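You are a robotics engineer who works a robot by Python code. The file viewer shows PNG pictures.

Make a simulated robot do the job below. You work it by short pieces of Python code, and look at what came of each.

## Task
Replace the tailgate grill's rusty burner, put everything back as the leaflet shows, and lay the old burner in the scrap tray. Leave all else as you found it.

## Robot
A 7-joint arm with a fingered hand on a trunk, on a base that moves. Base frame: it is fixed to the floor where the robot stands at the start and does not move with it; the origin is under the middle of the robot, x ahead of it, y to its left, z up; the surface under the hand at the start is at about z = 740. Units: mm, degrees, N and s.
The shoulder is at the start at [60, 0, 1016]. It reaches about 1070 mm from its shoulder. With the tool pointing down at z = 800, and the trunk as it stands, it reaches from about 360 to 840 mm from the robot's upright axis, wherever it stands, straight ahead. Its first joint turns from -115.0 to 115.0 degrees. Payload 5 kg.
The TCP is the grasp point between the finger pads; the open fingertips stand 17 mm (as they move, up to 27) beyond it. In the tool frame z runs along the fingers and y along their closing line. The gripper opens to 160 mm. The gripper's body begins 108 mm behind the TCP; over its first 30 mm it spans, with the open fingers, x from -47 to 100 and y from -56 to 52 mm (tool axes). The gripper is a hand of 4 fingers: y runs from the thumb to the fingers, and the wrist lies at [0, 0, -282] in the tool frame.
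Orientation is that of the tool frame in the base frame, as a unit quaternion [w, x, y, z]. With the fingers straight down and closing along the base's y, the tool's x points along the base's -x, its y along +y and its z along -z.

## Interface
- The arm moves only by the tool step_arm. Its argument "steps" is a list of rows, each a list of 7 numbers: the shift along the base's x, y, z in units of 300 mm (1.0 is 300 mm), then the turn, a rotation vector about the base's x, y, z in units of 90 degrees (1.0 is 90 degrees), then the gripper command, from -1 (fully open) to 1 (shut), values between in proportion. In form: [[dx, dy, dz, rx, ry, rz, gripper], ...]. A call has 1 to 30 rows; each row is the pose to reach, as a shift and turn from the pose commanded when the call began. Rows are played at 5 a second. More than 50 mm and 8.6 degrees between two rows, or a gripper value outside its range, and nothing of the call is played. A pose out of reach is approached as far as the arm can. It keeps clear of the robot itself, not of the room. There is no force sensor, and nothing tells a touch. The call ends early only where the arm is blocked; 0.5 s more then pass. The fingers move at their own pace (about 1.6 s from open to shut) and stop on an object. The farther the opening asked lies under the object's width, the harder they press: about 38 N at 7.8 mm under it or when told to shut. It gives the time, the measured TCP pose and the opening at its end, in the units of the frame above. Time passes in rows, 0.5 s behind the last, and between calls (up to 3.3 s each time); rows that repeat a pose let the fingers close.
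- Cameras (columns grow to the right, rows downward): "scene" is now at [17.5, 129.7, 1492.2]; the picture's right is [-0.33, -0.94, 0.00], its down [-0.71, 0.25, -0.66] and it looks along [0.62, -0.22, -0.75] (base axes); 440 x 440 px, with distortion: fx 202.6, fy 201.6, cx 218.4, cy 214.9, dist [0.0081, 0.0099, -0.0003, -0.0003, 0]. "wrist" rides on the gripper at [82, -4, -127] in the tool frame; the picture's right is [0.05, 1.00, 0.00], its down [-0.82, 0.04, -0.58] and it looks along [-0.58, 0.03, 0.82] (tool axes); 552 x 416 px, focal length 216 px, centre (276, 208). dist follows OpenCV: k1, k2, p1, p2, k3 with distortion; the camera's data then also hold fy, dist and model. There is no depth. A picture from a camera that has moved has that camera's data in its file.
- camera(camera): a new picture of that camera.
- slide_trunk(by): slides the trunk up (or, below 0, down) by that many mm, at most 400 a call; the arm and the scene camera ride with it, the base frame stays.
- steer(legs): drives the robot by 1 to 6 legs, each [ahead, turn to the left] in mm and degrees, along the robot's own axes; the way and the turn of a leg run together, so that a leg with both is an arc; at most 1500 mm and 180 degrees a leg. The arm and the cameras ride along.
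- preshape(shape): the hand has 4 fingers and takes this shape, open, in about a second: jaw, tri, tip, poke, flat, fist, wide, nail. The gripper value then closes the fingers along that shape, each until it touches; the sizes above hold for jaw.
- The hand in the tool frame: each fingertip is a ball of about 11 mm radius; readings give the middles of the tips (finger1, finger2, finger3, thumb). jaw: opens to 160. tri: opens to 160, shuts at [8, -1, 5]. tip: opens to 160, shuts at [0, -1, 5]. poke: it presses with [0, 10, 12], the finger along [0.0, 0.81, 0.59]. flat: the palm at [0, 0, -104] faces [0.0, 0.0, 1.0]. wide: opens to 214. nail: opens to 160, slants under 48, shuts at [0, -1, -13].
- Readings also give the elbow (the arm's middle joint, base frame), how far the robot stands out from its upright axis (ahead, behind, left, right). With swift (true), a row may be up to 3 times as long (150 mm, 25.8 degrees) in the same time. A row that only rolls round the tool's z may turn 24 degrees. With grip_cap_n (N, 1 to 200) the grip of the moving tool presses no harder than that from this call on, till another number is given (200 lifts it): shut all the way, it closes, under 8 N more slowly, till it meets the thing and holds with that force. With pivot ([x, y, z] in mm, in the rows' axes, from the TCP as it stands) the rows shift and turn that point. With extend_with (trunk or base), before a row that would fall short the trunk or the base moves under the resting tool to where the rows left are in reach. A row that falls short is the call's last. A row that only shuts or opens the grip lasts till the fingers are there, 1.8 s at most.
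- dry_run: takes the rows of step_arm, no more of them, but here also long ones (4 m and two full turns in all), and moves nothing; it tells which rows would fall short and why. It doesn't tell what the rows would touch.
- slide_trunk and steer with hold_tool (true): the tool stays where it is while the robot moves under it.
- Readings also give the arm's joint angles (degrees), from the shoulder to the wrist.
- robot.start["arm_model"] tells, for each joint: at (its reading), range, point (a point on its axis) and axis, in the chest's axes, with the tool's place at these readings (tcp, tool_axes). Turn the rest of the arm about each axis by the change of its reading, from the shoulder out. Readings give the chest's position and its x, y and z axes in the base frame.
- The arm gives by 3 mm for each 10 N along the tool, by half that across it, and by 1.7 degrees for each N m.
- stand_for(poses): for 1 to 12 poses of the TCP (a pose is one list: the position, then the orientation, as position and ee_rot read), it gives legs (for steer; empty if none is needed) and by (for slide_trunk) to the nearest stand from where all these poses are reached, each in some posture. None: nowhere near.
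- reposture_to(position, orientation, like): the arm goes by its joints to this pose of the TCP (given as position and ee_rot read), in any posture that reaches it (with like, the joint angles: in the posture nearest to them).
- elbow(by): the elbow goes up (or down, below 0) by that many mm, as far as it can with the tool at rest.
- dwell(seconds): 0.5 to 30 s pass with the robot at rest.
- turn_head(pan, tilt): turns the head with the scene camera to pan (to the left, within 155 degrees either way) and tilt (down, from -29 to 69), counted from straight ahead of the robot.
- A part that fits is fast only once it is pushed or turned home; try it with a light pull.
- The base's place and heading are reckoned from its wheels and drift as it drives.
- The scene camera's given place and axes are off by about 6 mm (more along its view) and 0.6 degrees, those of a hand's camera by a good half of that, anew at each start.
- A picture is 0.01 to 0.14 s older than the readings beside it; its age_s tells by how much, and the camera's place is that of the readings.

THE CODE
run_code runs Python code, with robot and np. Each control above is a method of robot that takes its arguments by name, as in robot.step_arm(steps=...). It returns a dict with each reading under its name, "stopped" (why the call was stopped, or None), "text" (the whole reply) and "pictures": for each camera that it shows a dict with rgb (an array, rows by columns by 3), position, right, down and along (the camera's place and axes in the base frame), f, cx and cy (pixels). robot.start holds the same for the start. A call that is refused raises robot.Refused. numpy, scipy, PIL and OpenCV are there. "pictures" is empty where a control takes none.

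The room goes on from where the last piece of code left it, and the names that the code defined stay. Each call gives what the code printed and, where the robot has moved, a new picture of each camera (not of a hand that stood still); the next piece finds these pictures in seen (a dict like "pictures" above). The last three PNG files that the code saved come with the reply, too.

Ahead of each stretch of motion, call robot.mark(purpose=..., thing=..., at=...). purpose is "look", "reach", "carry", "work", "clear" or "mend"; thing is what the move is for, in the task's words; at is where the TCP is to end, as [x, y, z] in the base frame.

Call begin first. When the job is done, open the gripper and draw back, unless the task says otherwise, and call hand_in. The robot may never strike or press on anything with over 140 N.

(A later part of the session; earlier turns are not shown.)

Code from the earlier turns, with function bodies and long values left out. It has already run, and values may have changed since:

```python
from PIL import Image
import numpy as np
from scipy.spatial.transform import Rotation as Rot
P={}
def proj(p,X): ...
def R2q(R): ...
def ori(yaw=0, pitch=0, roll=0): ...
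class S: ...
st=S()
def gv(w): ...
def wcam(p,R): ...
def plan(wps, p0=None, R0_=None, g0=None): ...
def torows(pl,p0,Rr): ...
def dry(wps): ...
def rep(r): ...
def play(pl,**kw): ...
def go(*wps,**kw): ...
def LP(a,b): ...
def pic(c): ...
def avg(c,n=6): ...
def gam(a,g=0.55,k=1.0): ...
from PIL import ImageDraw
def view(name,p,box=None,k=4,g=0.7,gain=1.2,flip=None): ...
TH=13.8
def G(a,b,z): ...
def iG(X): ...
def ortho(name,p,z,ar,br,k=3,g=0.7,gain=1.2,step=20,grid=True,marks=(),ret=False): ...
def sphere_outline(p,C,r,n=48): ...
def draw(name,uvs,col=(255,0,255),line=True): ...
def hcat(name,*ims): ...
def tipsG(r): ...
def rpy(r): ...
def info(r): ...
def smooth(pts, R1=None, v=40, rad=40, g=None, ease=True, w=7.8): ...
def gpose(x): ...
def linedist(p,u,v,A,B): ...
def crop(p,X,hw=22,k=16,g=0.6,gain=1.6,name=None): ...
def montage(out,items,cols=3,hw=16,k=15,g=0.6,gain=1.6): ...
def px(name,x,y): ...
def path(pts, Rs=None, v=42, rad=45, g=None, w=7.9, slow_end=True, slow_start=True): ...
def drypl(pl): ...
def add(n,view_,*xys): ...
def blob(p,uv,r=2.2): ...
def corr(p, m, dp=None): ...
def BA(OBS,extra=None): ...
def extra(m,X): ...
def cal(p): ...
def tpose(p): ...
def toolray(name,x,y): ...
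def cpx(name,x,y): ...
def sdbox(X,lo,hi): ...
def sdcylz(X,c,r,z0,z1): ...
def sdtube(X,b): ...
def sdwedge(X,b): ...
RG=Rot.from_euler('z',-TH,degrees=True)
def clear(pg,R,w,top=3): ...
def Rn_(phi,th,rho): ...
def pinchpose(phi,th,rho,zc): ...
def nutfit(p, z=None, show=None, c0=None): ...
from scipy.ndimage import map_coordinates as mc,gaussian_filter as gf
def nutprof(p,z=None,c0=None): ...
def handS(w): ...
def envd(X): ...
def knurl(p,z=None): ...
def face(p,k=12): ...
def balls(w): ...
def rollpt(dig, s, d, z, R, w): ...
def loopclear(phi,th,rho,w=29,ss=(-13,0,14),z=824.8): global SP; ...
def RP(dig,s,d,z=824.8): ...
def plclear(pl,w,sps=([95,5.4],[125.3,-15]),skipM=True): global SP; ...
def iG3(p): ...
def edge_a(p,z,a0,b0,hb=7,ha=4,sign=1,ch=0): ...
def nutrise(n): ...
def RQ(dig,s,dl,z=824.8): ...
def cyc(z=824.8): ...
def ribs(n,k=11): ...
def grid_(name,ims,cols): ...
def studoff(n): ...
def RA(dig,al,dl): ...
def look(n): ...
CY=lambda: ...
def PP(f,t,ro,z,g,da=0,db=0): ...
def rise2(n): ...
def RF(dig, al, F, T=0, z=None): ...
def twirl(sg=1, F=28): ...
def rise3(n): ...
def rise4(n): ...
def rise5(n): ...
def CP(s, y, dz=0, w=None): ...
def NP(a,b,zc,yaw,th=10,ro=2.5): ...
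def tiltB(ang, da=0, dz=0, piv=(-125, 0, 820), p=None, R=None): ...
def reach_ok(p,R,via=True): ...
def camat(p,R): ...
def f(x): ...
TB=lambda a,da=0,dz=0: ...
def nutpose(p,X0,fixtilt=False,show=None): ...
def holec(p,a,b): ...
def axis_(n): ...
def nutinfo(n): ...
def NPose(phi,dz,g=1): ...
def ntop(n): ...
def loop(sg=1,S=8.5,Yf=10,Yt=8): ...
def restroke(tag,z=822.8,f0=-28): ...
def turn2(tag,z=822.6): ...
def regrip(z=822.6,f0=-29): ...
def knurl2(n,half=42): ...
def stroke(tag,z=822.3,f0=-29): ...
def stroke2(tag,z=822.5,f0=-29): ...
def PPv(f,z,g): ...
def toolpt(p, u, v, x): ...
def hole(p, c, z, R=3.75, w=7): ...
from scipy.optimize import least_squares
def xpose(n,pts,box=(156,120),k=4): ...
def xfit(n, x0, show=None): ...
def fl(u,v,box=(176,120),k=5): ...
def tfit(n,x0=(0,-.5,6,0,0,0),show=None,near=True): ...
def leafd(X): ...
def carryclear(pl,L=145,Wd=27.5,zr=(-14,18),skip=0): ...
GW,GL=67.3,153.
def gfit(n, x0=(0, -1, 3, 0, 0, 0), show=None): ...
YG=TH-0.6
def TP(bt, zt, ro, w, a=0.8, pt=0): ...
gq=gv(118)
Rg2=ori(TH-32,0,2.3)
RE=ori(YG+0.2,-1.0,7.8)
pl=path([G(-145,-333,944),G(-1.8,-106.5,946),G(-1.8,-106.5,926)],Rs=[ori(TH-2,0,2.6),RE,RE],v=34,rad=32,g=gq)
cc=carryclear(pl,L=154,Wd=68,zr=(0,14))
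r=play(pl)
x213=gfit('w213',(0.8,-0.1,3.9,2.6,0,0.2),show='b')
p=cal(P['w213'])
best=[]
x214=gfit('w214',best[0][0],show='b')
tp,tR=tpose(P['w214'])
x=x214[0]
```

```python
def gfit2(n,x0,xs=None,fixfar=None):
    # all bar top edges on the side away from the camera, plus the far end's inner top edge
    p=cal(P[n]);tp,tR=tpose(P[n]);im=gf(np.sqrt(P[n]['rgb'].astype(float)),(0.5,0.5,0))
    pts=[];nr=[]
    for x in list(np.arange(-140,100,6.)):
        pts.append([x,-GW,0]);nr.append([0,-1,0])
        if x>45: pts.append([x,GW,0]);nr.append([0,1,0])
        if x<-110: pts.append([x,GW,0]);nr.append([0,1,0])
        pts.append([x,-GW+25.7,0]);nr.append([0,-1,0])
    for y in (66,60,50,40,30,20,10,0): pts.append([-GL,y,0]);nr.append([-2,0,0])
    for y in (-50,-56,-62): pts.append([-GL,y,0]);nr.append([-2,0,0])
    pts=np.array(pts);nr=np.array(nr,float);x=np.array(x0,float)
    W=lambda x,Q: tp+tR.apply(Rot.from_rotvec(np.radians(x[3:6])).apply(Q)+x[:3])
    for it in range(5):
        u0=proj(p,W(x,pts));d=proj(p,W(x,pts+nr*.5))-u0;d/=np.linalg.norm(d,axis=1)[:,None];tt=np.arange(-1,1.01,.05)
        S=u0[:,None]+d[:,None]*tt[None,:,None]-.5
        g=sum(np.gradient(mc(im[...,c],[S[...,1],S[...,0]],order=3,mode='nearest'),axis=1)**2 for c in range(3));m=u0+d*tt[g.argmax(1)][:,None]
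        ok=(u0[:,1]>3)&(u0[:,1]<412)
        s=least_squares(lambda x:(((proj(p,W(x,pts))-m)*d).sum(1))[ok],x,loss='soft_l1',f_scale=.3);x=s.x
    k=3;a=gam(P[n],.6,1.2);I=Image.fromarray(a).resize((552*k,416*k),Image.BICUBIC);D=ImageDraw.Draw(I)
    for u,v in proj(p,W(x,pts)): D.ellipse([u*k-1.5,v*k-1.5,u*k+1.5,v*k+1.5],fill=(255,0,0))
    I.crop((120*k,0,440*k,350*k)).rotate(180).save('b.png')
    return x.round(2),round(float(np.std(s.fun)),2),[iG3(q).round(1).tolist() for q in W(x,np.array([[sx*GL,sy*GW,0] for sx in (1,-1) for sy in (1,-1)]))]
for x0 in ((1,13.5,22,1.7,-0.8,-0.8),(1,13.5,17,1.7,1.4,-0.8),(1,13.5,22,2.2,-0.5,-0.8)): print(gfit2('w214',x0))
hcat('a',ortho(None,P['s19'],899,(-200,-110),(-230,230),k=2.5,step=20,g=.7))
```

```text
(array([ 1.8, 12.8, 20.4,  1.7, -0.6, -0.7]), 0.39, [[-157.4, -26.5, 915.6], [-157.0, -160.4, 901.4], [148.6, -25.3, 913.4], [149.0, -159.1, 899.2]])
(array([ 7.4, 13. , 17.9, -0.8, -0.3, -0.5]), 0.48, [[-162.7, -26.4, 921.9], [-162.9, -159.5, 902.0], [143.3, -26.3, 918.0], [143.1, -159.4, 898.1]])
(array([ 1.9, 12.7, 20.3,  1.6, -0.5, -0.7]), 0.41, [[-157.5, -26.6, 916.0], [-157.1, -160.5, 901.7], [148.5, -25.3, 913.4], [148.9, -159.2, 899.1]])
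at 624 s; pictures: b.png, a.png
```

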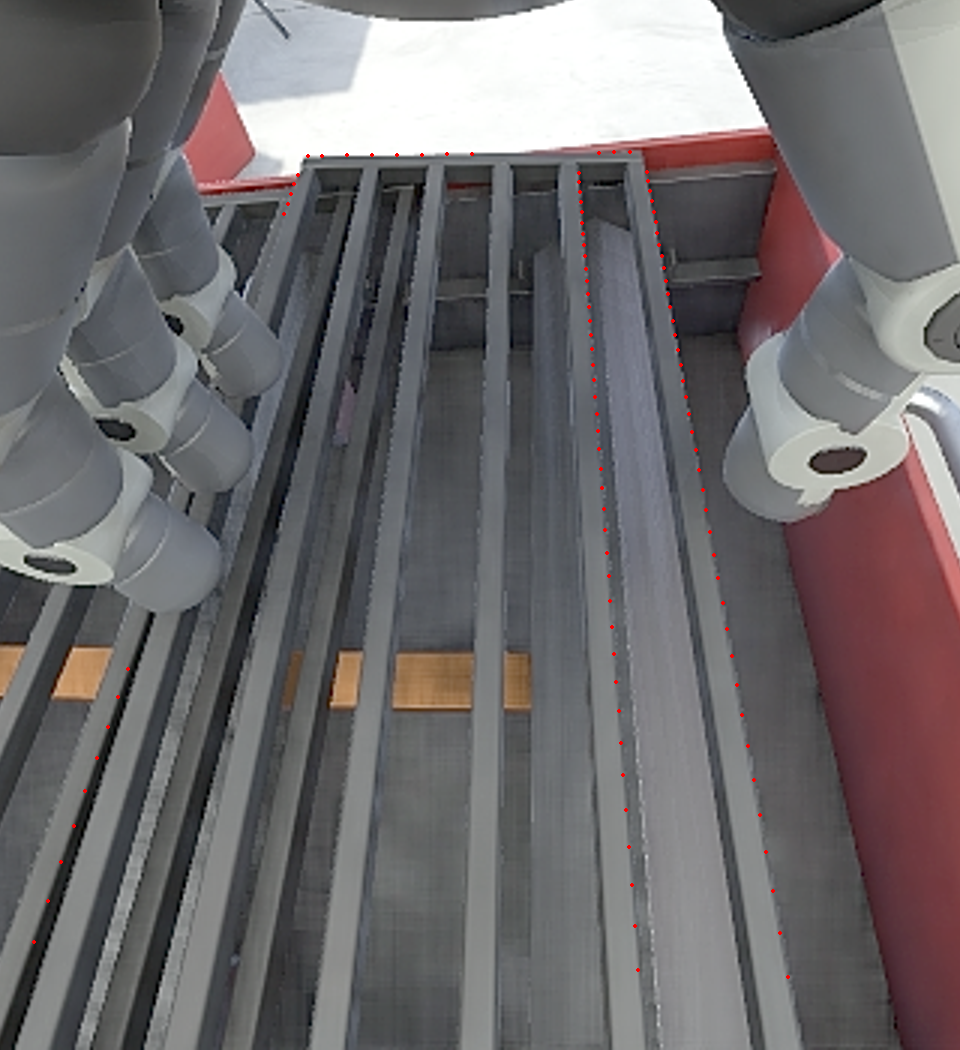

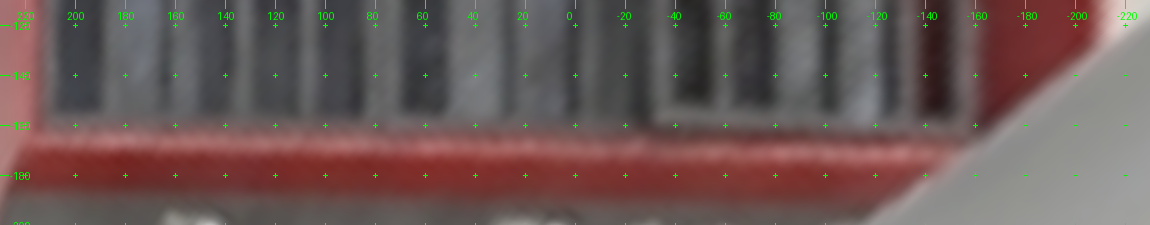

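```python
def FP(bf,zf,ro,w=118,a=-1.0):
    R=ori(YG,0,ro);t=(RG*R).apply([0,11+w/2,6]);return (G(a-t[0],bf-t[1],zf-t[2]),R,gv(w))
robot.mark(purpose='work',thing='right grate',at=G(-1,-128,922).tolist())
pl=[FP(-30,930,3),FP(-16,928,-2),FP(-9,920,-4),FP(-9,913,-4),FP(-11,911,-4),FP(-18,911,-4),FP(-27,911,-4),FP(-36,911,-4),FP(-44,911,-4),FP(-50,911,-4)]
print(drypl(pl))
r=play(pl);info(r);P['w215']=avg('wrist',8)
hcat('c',ortho(None,cal(P['w215']),898.5,(-100,175),(-235,-10),k=4,step=10,g=.55))
```

```text
every row is in reach
t 626.5 pos [ 609.5 -219.3  923.7] err [-0.3 -1.9  1.8] rot err [ 0.2  0.  -0.1] w 118.5 stopped None q [36.8, 28.5, 22.5, 89.3, -36.2, 74.3, -134.0]
tcp [  -2.5 -121.2  923.7] rot [-3.8 -0.  -0.7] w 118.5 tips [[-30.9, -51.5, 913.4], [-1.9, -52.0, 912.1], [28.6, -52.1, 912.7], [-4.0, -193.6, 924.0]]
at 626 s; pictures: scene, wrist, c.png
```

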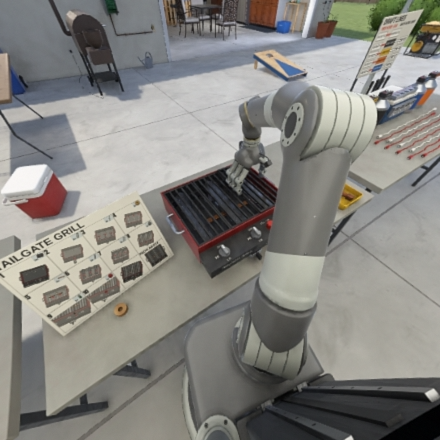

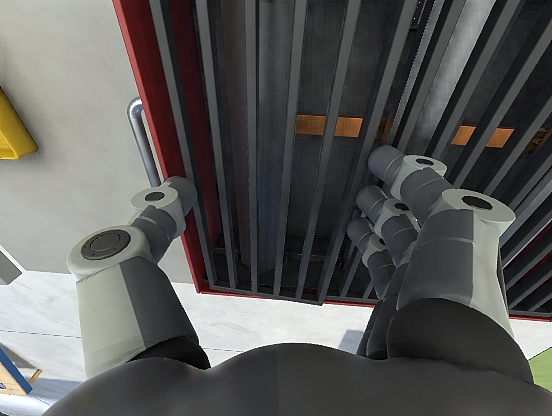

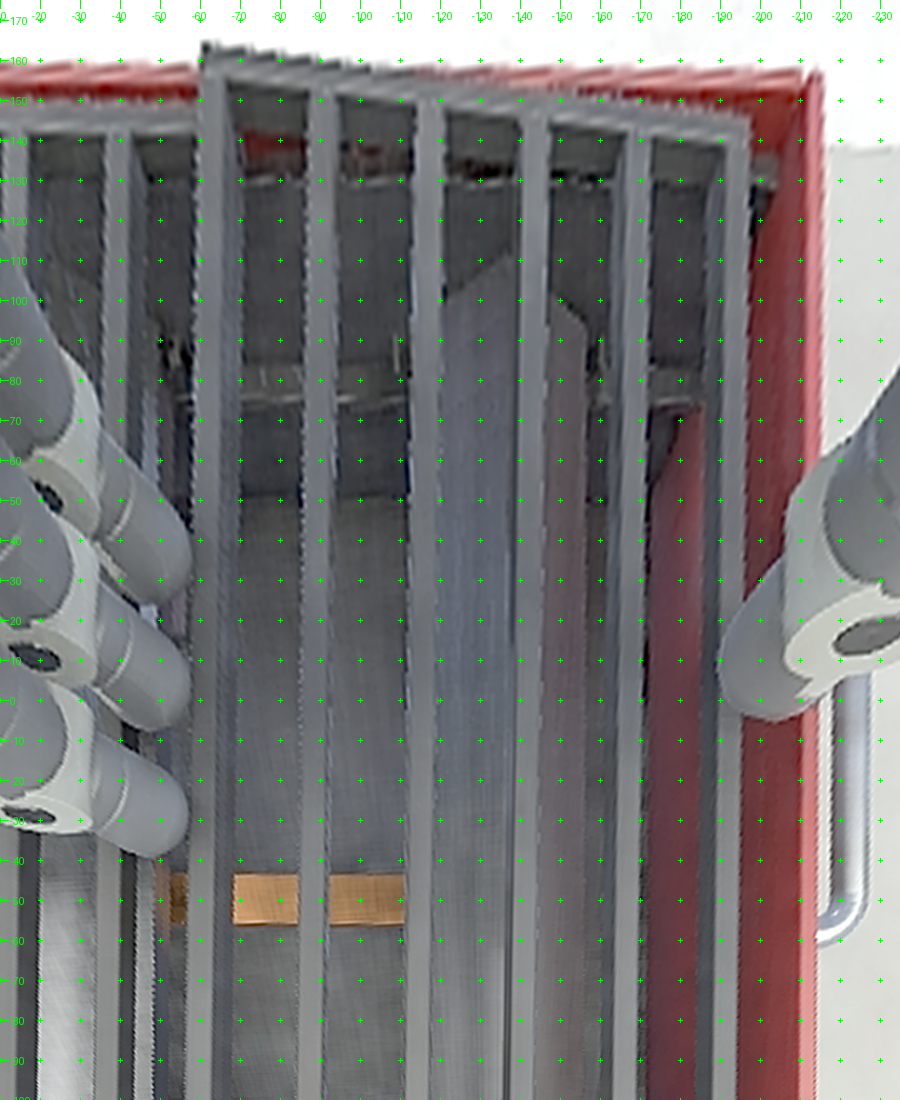

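```python
pl=[FP(-51,909.5,-4),FP(-54,909.5,-4),FP(-57,909.5,-4),FP(-59.5,909.5,-4)]
r=play(pl);info(r);P['w216']=avg('wrist',8)
hcat('c',ortho(None,cal(P['w216']),897.5,(-100,175),(-235,-10),k=4,step=10,g=.55))
```

```text
t 627.5 pos [ 611.2 -224.9  922. ] err [-0.9  1.7  1.6] rot err [ 0.3  0.  -0.1] w 118.0 stopped None q [37.0, 29.2, 22.3, 88.3, -36.3, 74.6, -134.6]
tcp [  -2.2 -127.1  922. ] rot [-3.7 -0.  -0.7] w 118.0 tips [[-30.6, -57.3, 911.8], [-1.1, -58.8, 911.6], [28.7, -58.8, 911.5], [-3.7, -199.5, 922.2]]
at 628 s; pictures: scene, wrist, c.png
```

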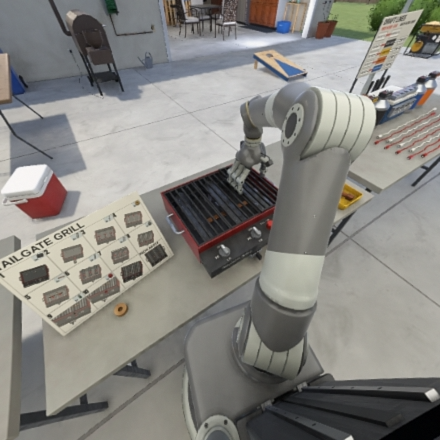

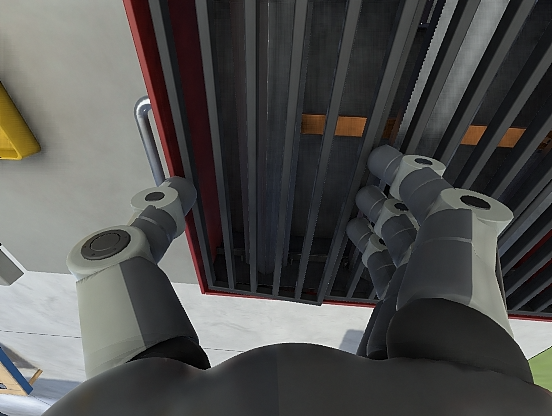

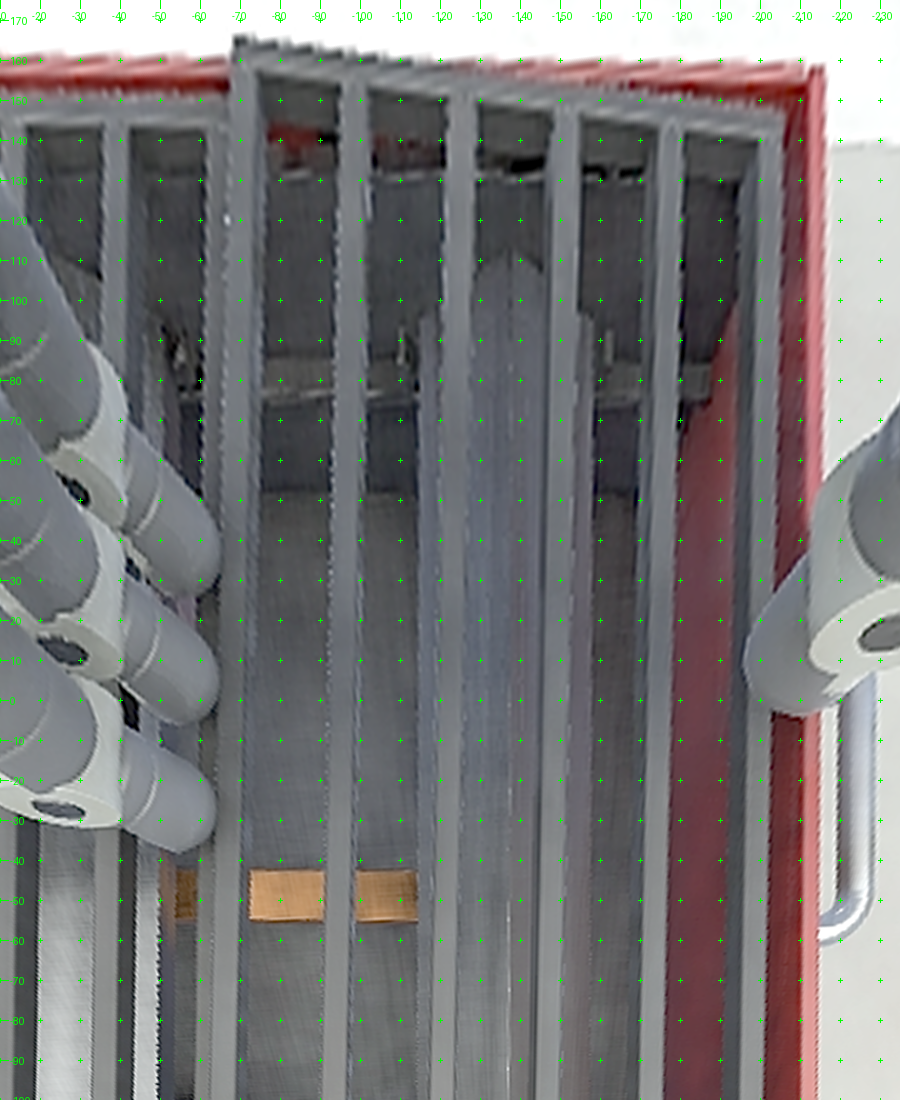

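```python
pl=[FP(-61,909,-4,a=0.5),FP(-62.5,908.7,-4,a=2),FP(-63.5,908.7,-4,a=3.5)]
r=play(pl);info(r);P['w217']=avg('wrist',8)
hcat('c',ortho(None,cal(P['w217']),897.5,(-100,175),(-235,-10),k=4,step=10,g=.55))
P['s20']=avg('scene',8);view('a',P['s20'],(150,150,300,290),7)
```

```text
t 628.4 pos [ 618.2 -229.3  920.3] err [0.8 0.1 0.7] rot err [0.3 0.  0. ] w 118.0 stopped None q [36.8, 30.2, 22.1, 86.9, -36.8, 75.1, -135.1]
tcp [   3.6 -133.   920.3] rot [-3.7 -0.  -0.6] w 118.0 tips [[-25.0, -63.3, 910.1], [4.9, -62.8, 910.2], [34.5, -62.9, 910.3], [2.2, -205.4, 920.5]]
at 628 s; pictures: scene, wrist, c.png, a.png
```

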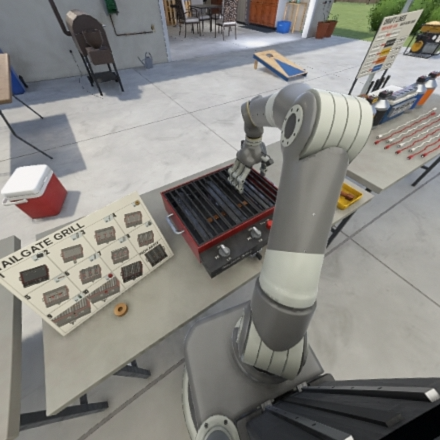

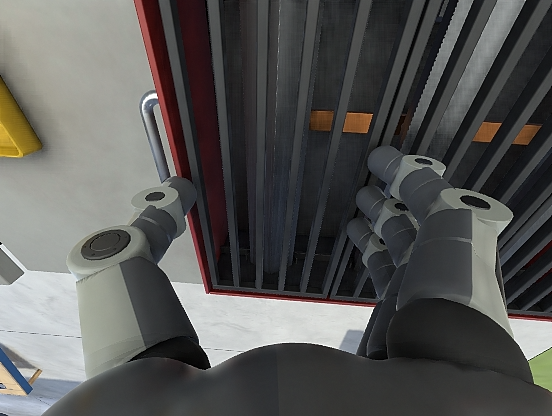

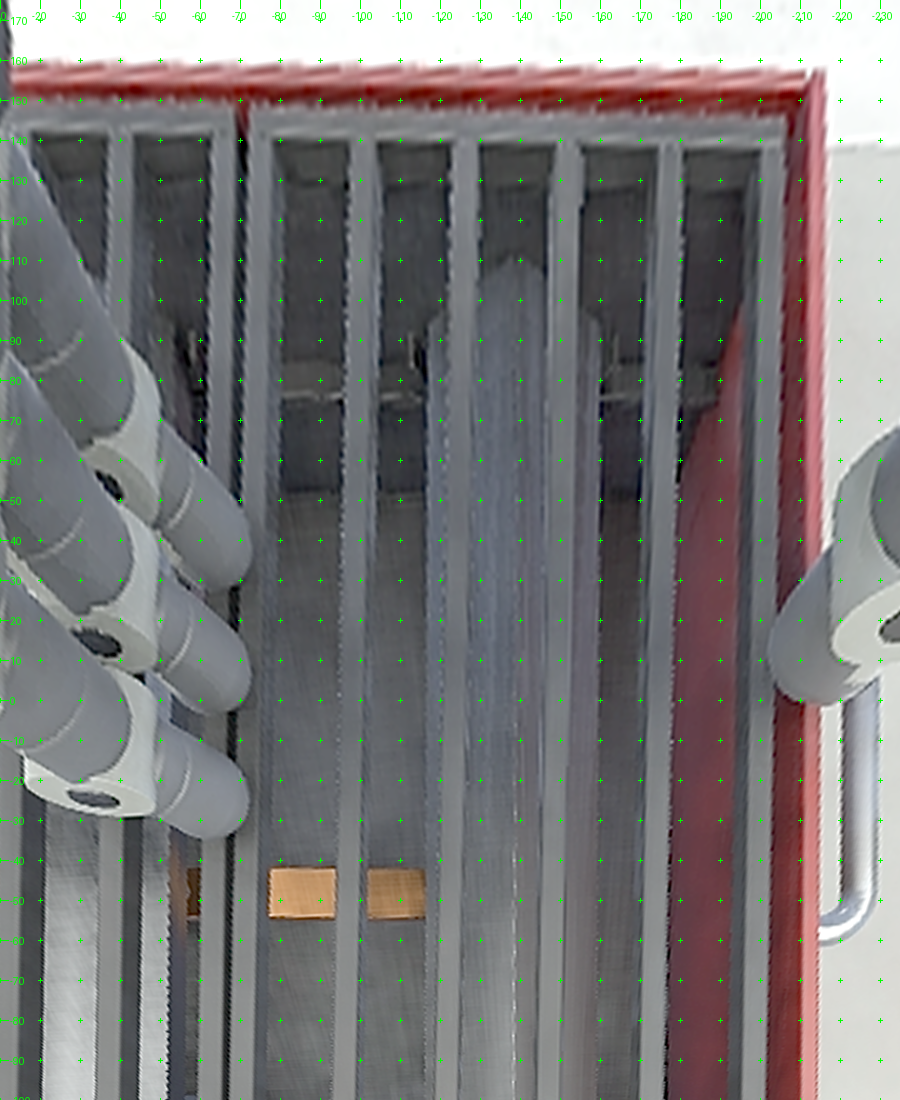

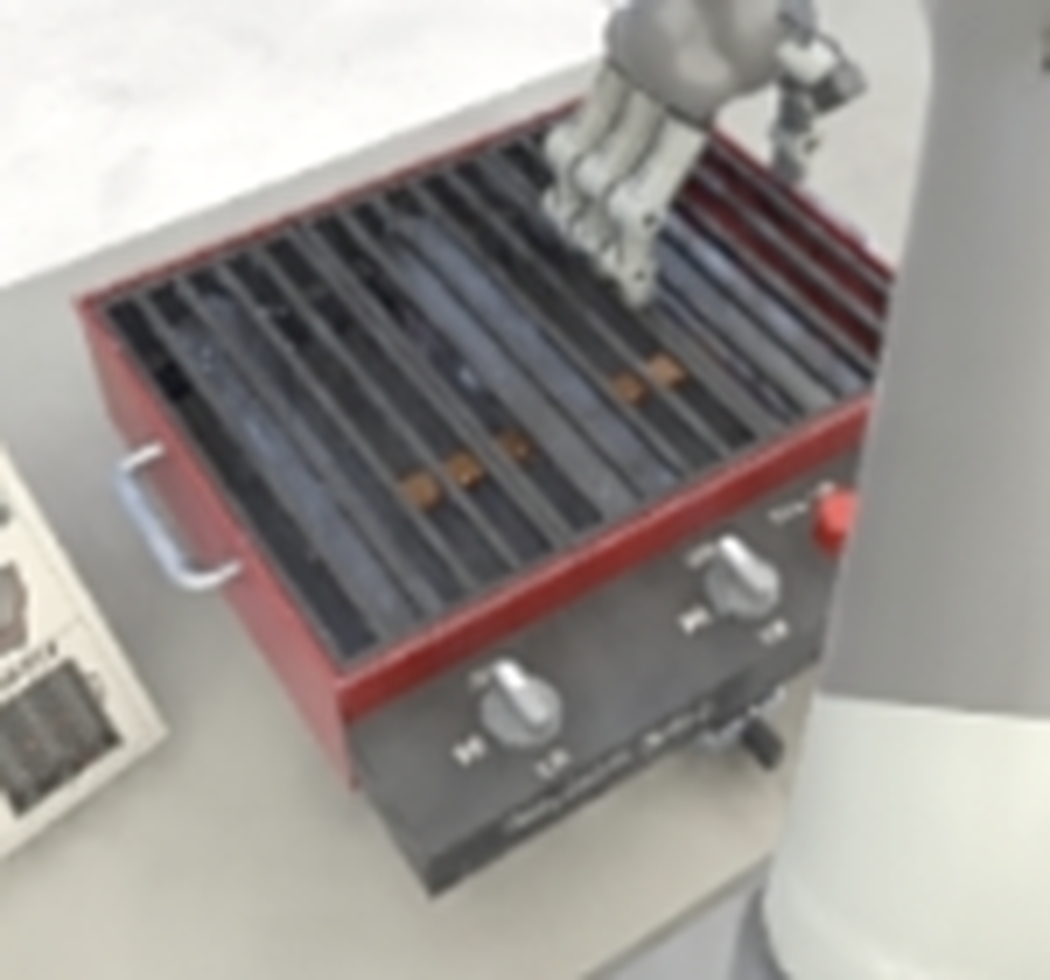

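```python
robot.mark(purpose='clear',thing='right grate',at=G(-90,-20,1110).tolist())
pl=path([G(0,-128,975),G(-90,-20,1110)],Rs=[ori(TH,0,-2),ori(TH)],v=44,rad=40,g=-1.)
pl[0]=(pl[0][0],pl[0][1],st.g)
print(len(pl),drypl(pl))
r=play(pl);info(r);P['w218']=avg('wrist',10);P['s21']=avg('scene',10)
view('a',P['w218'],None,2)
hcat('c',ortho(None,cal(P['w218']),897.5,(-200,180),(-240,240),k=2.3,step=20,g=.6))
a0=gam(P['s0'],.8,1.1) if 's0' in P else None
def cr(p): return Image.fromarray(gam(p,.8,1.1)).crop((0,120,400,440)).resize((800,640),Image.BICUBIC)
hcat('b',cr(P['s1'] if 's1' in P else P['s0']),cr(P['s21']))
```

```text
9 every row is in reach
t 630.8 pos [ 501.1 -143.6 1111. ] err [ 0.7 -1.7  1. ] rot err [-0.2 -0.1  0.1] w 160.1 stopped None q [40.5, 4.6, 24.2, 92.5, -32.8, 100.1, -150.8]
tcp [ -89.7  -21.8 1111. ] rot [-0.2 -0.1  0.1] w 160.1 tips [[-120.3, 68.0, 1103.9], [-89.7, 69.3, 1103.5], [-59.6, 67.9, 1103.6], [-89.6, -114.3, 1107.4]]
at 631 s; pictures: scene, wrist, a.png, c.png, b.png
```

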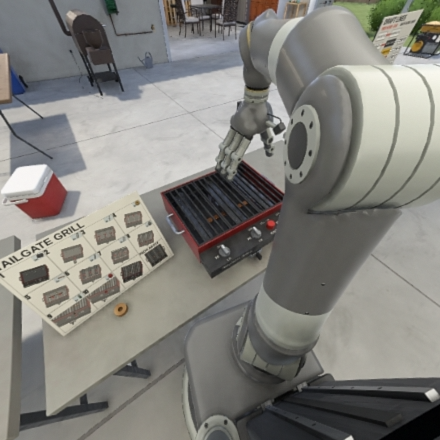

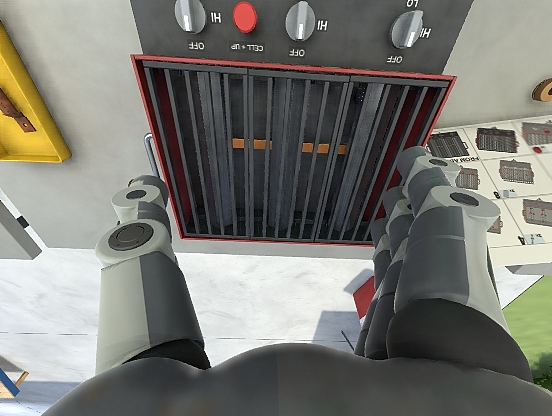

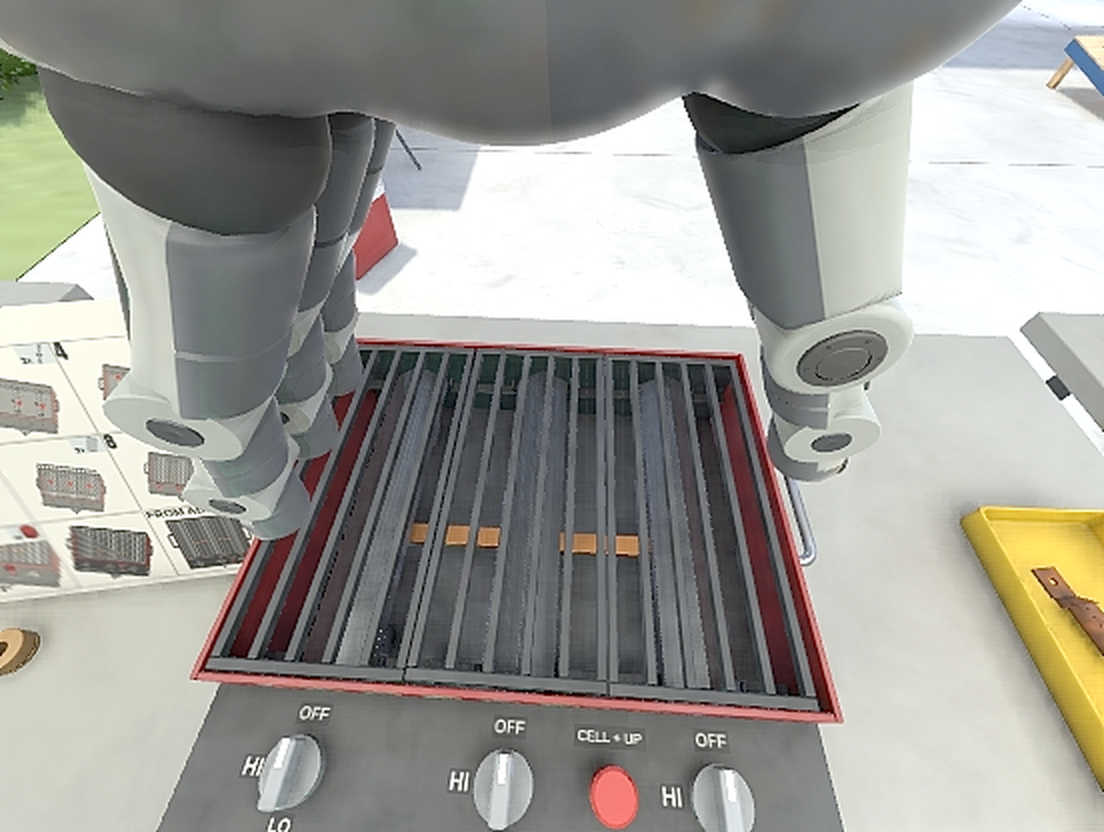

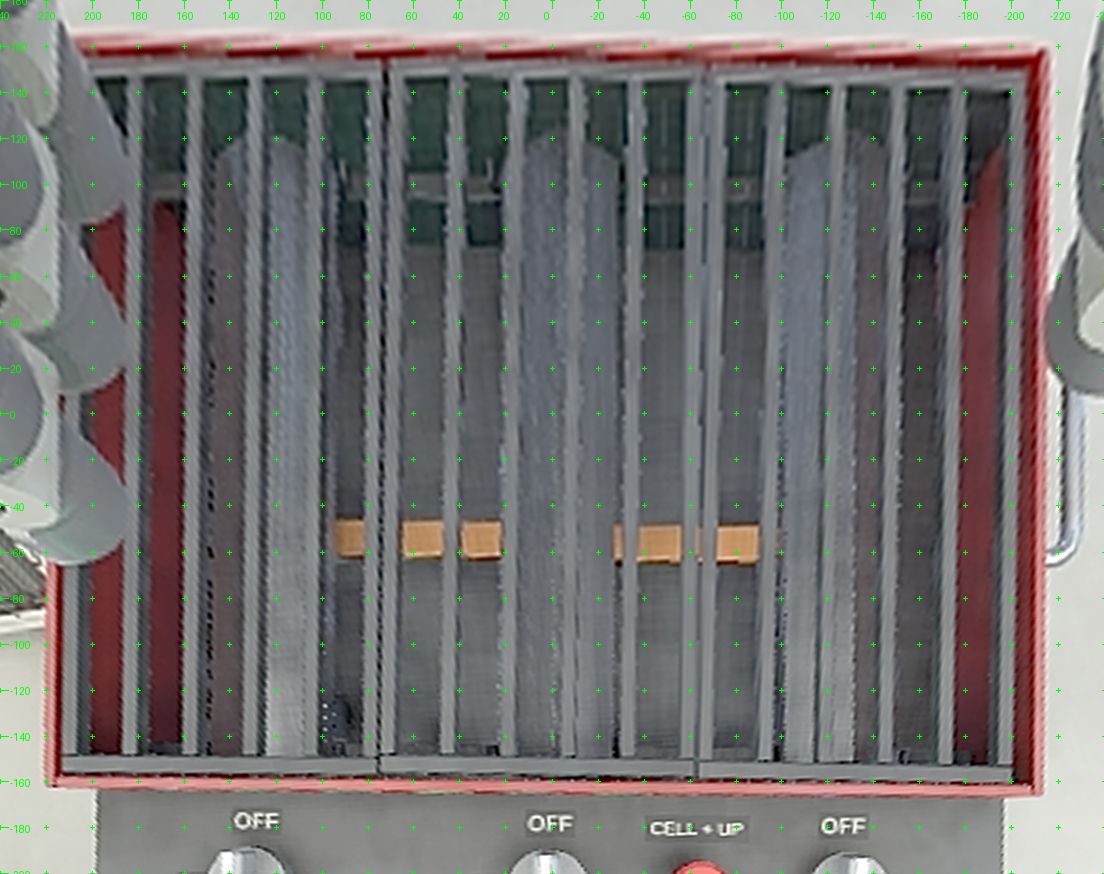

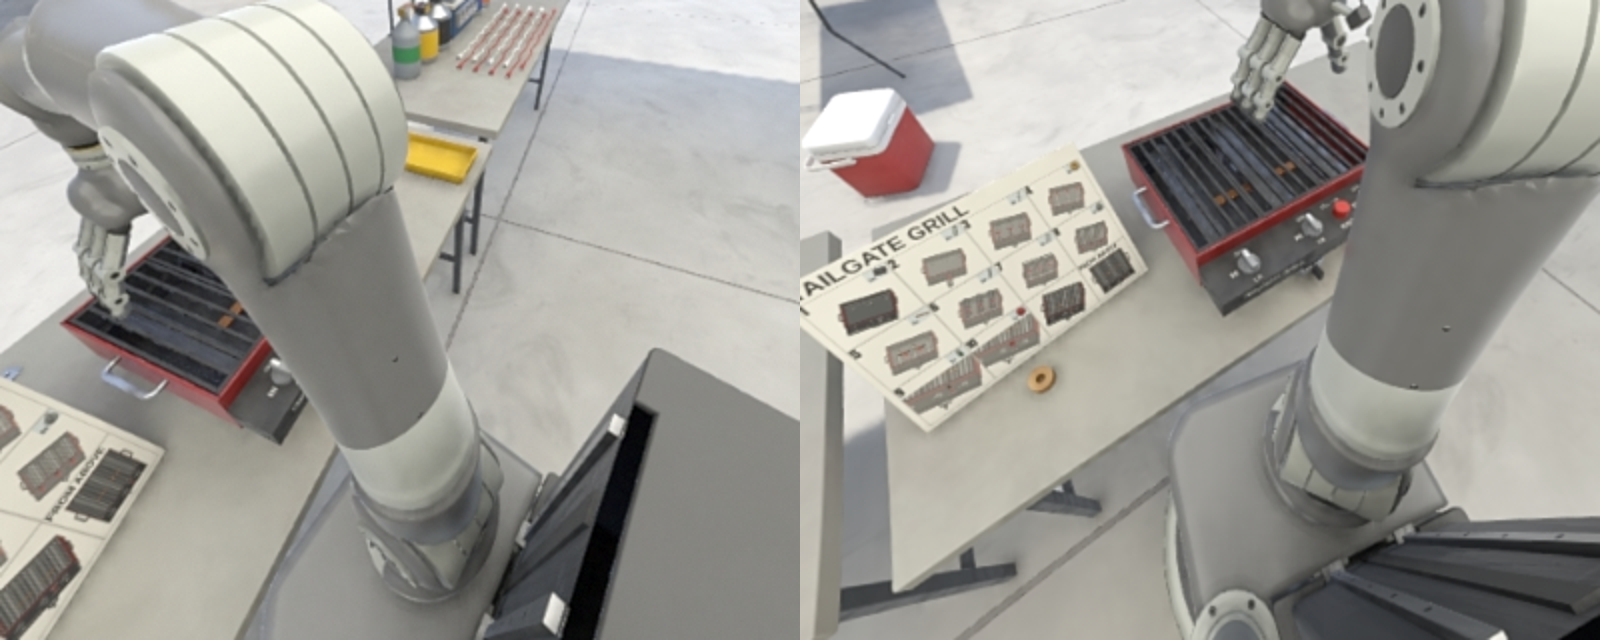

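```python
p=cal(P['w218'])
hcat('a',ortho(None,p,858,(-165,165),(-220,220),k=2.6,step=20,g=.5))
view('b',P['w218'],(440,220,552,416),5)
hcat('c',ortho(None,cal(P['w186']),748,(-230,80),(-700,-470),k=3,step=20,g=.8))
```

```text
at 631 s; pictures: a.png, b.png, c.png
```

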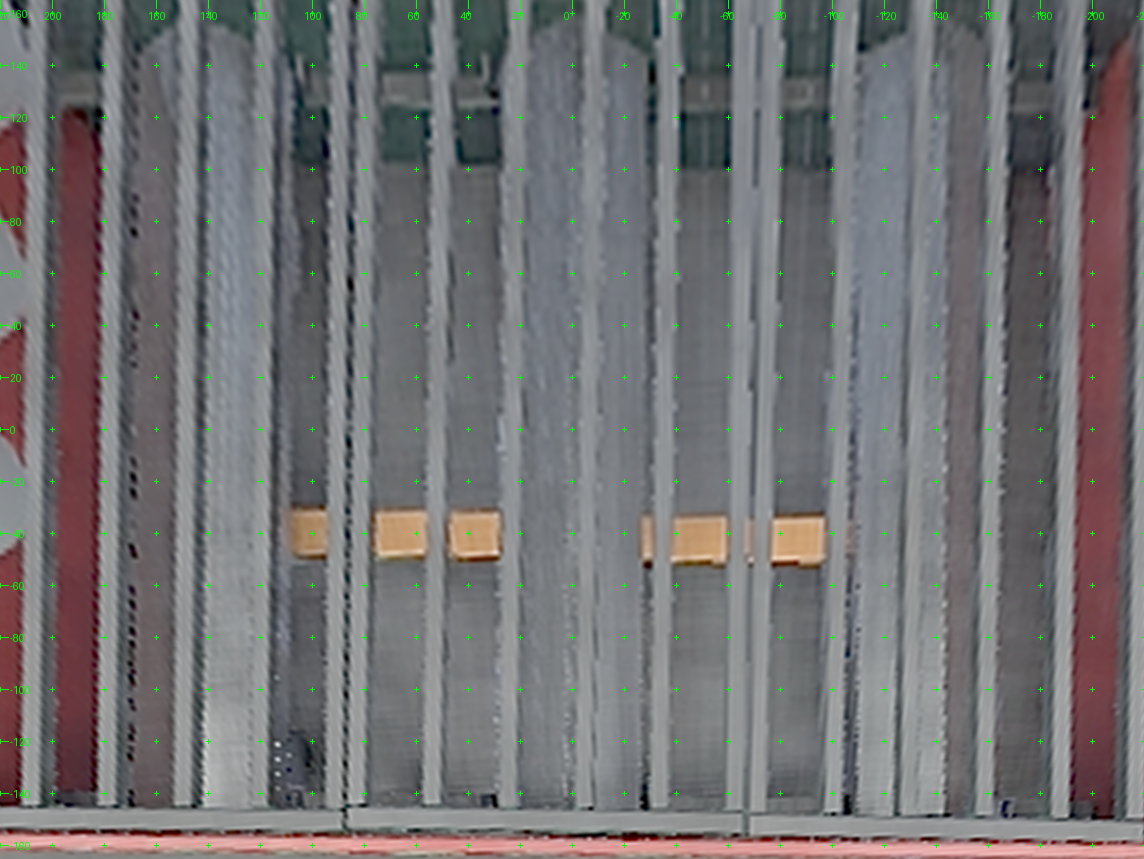

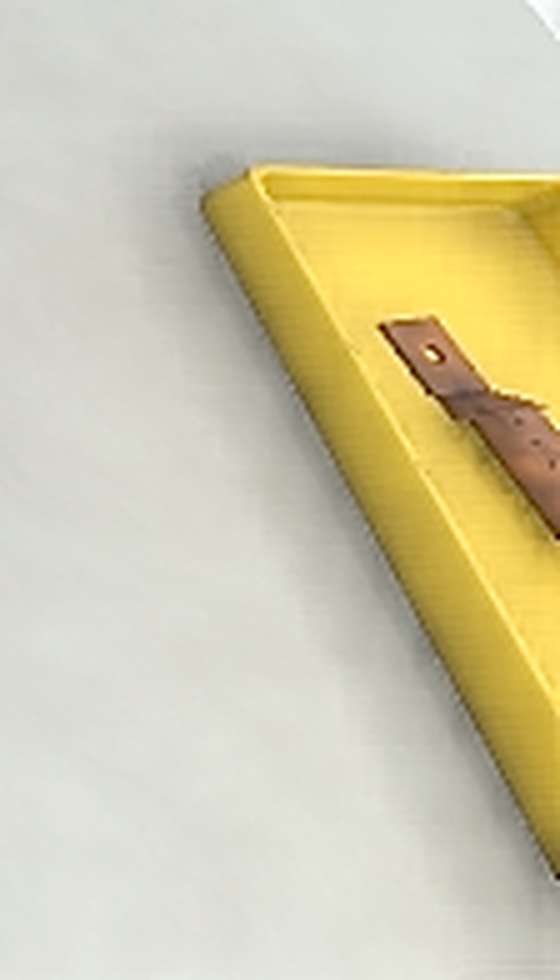

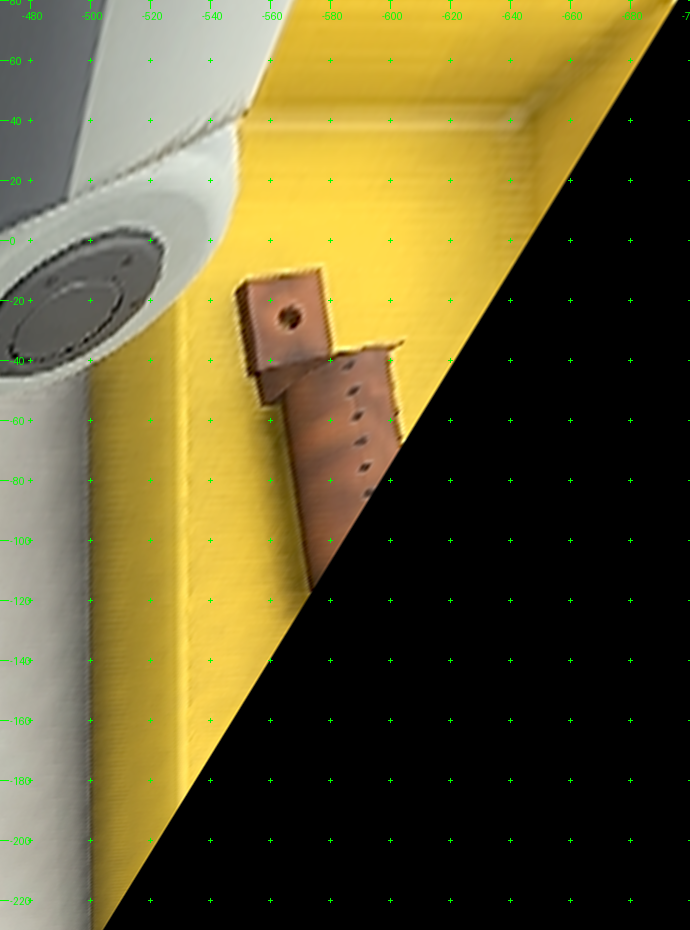

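Request:
hand_in()

```text
Handed in.
```

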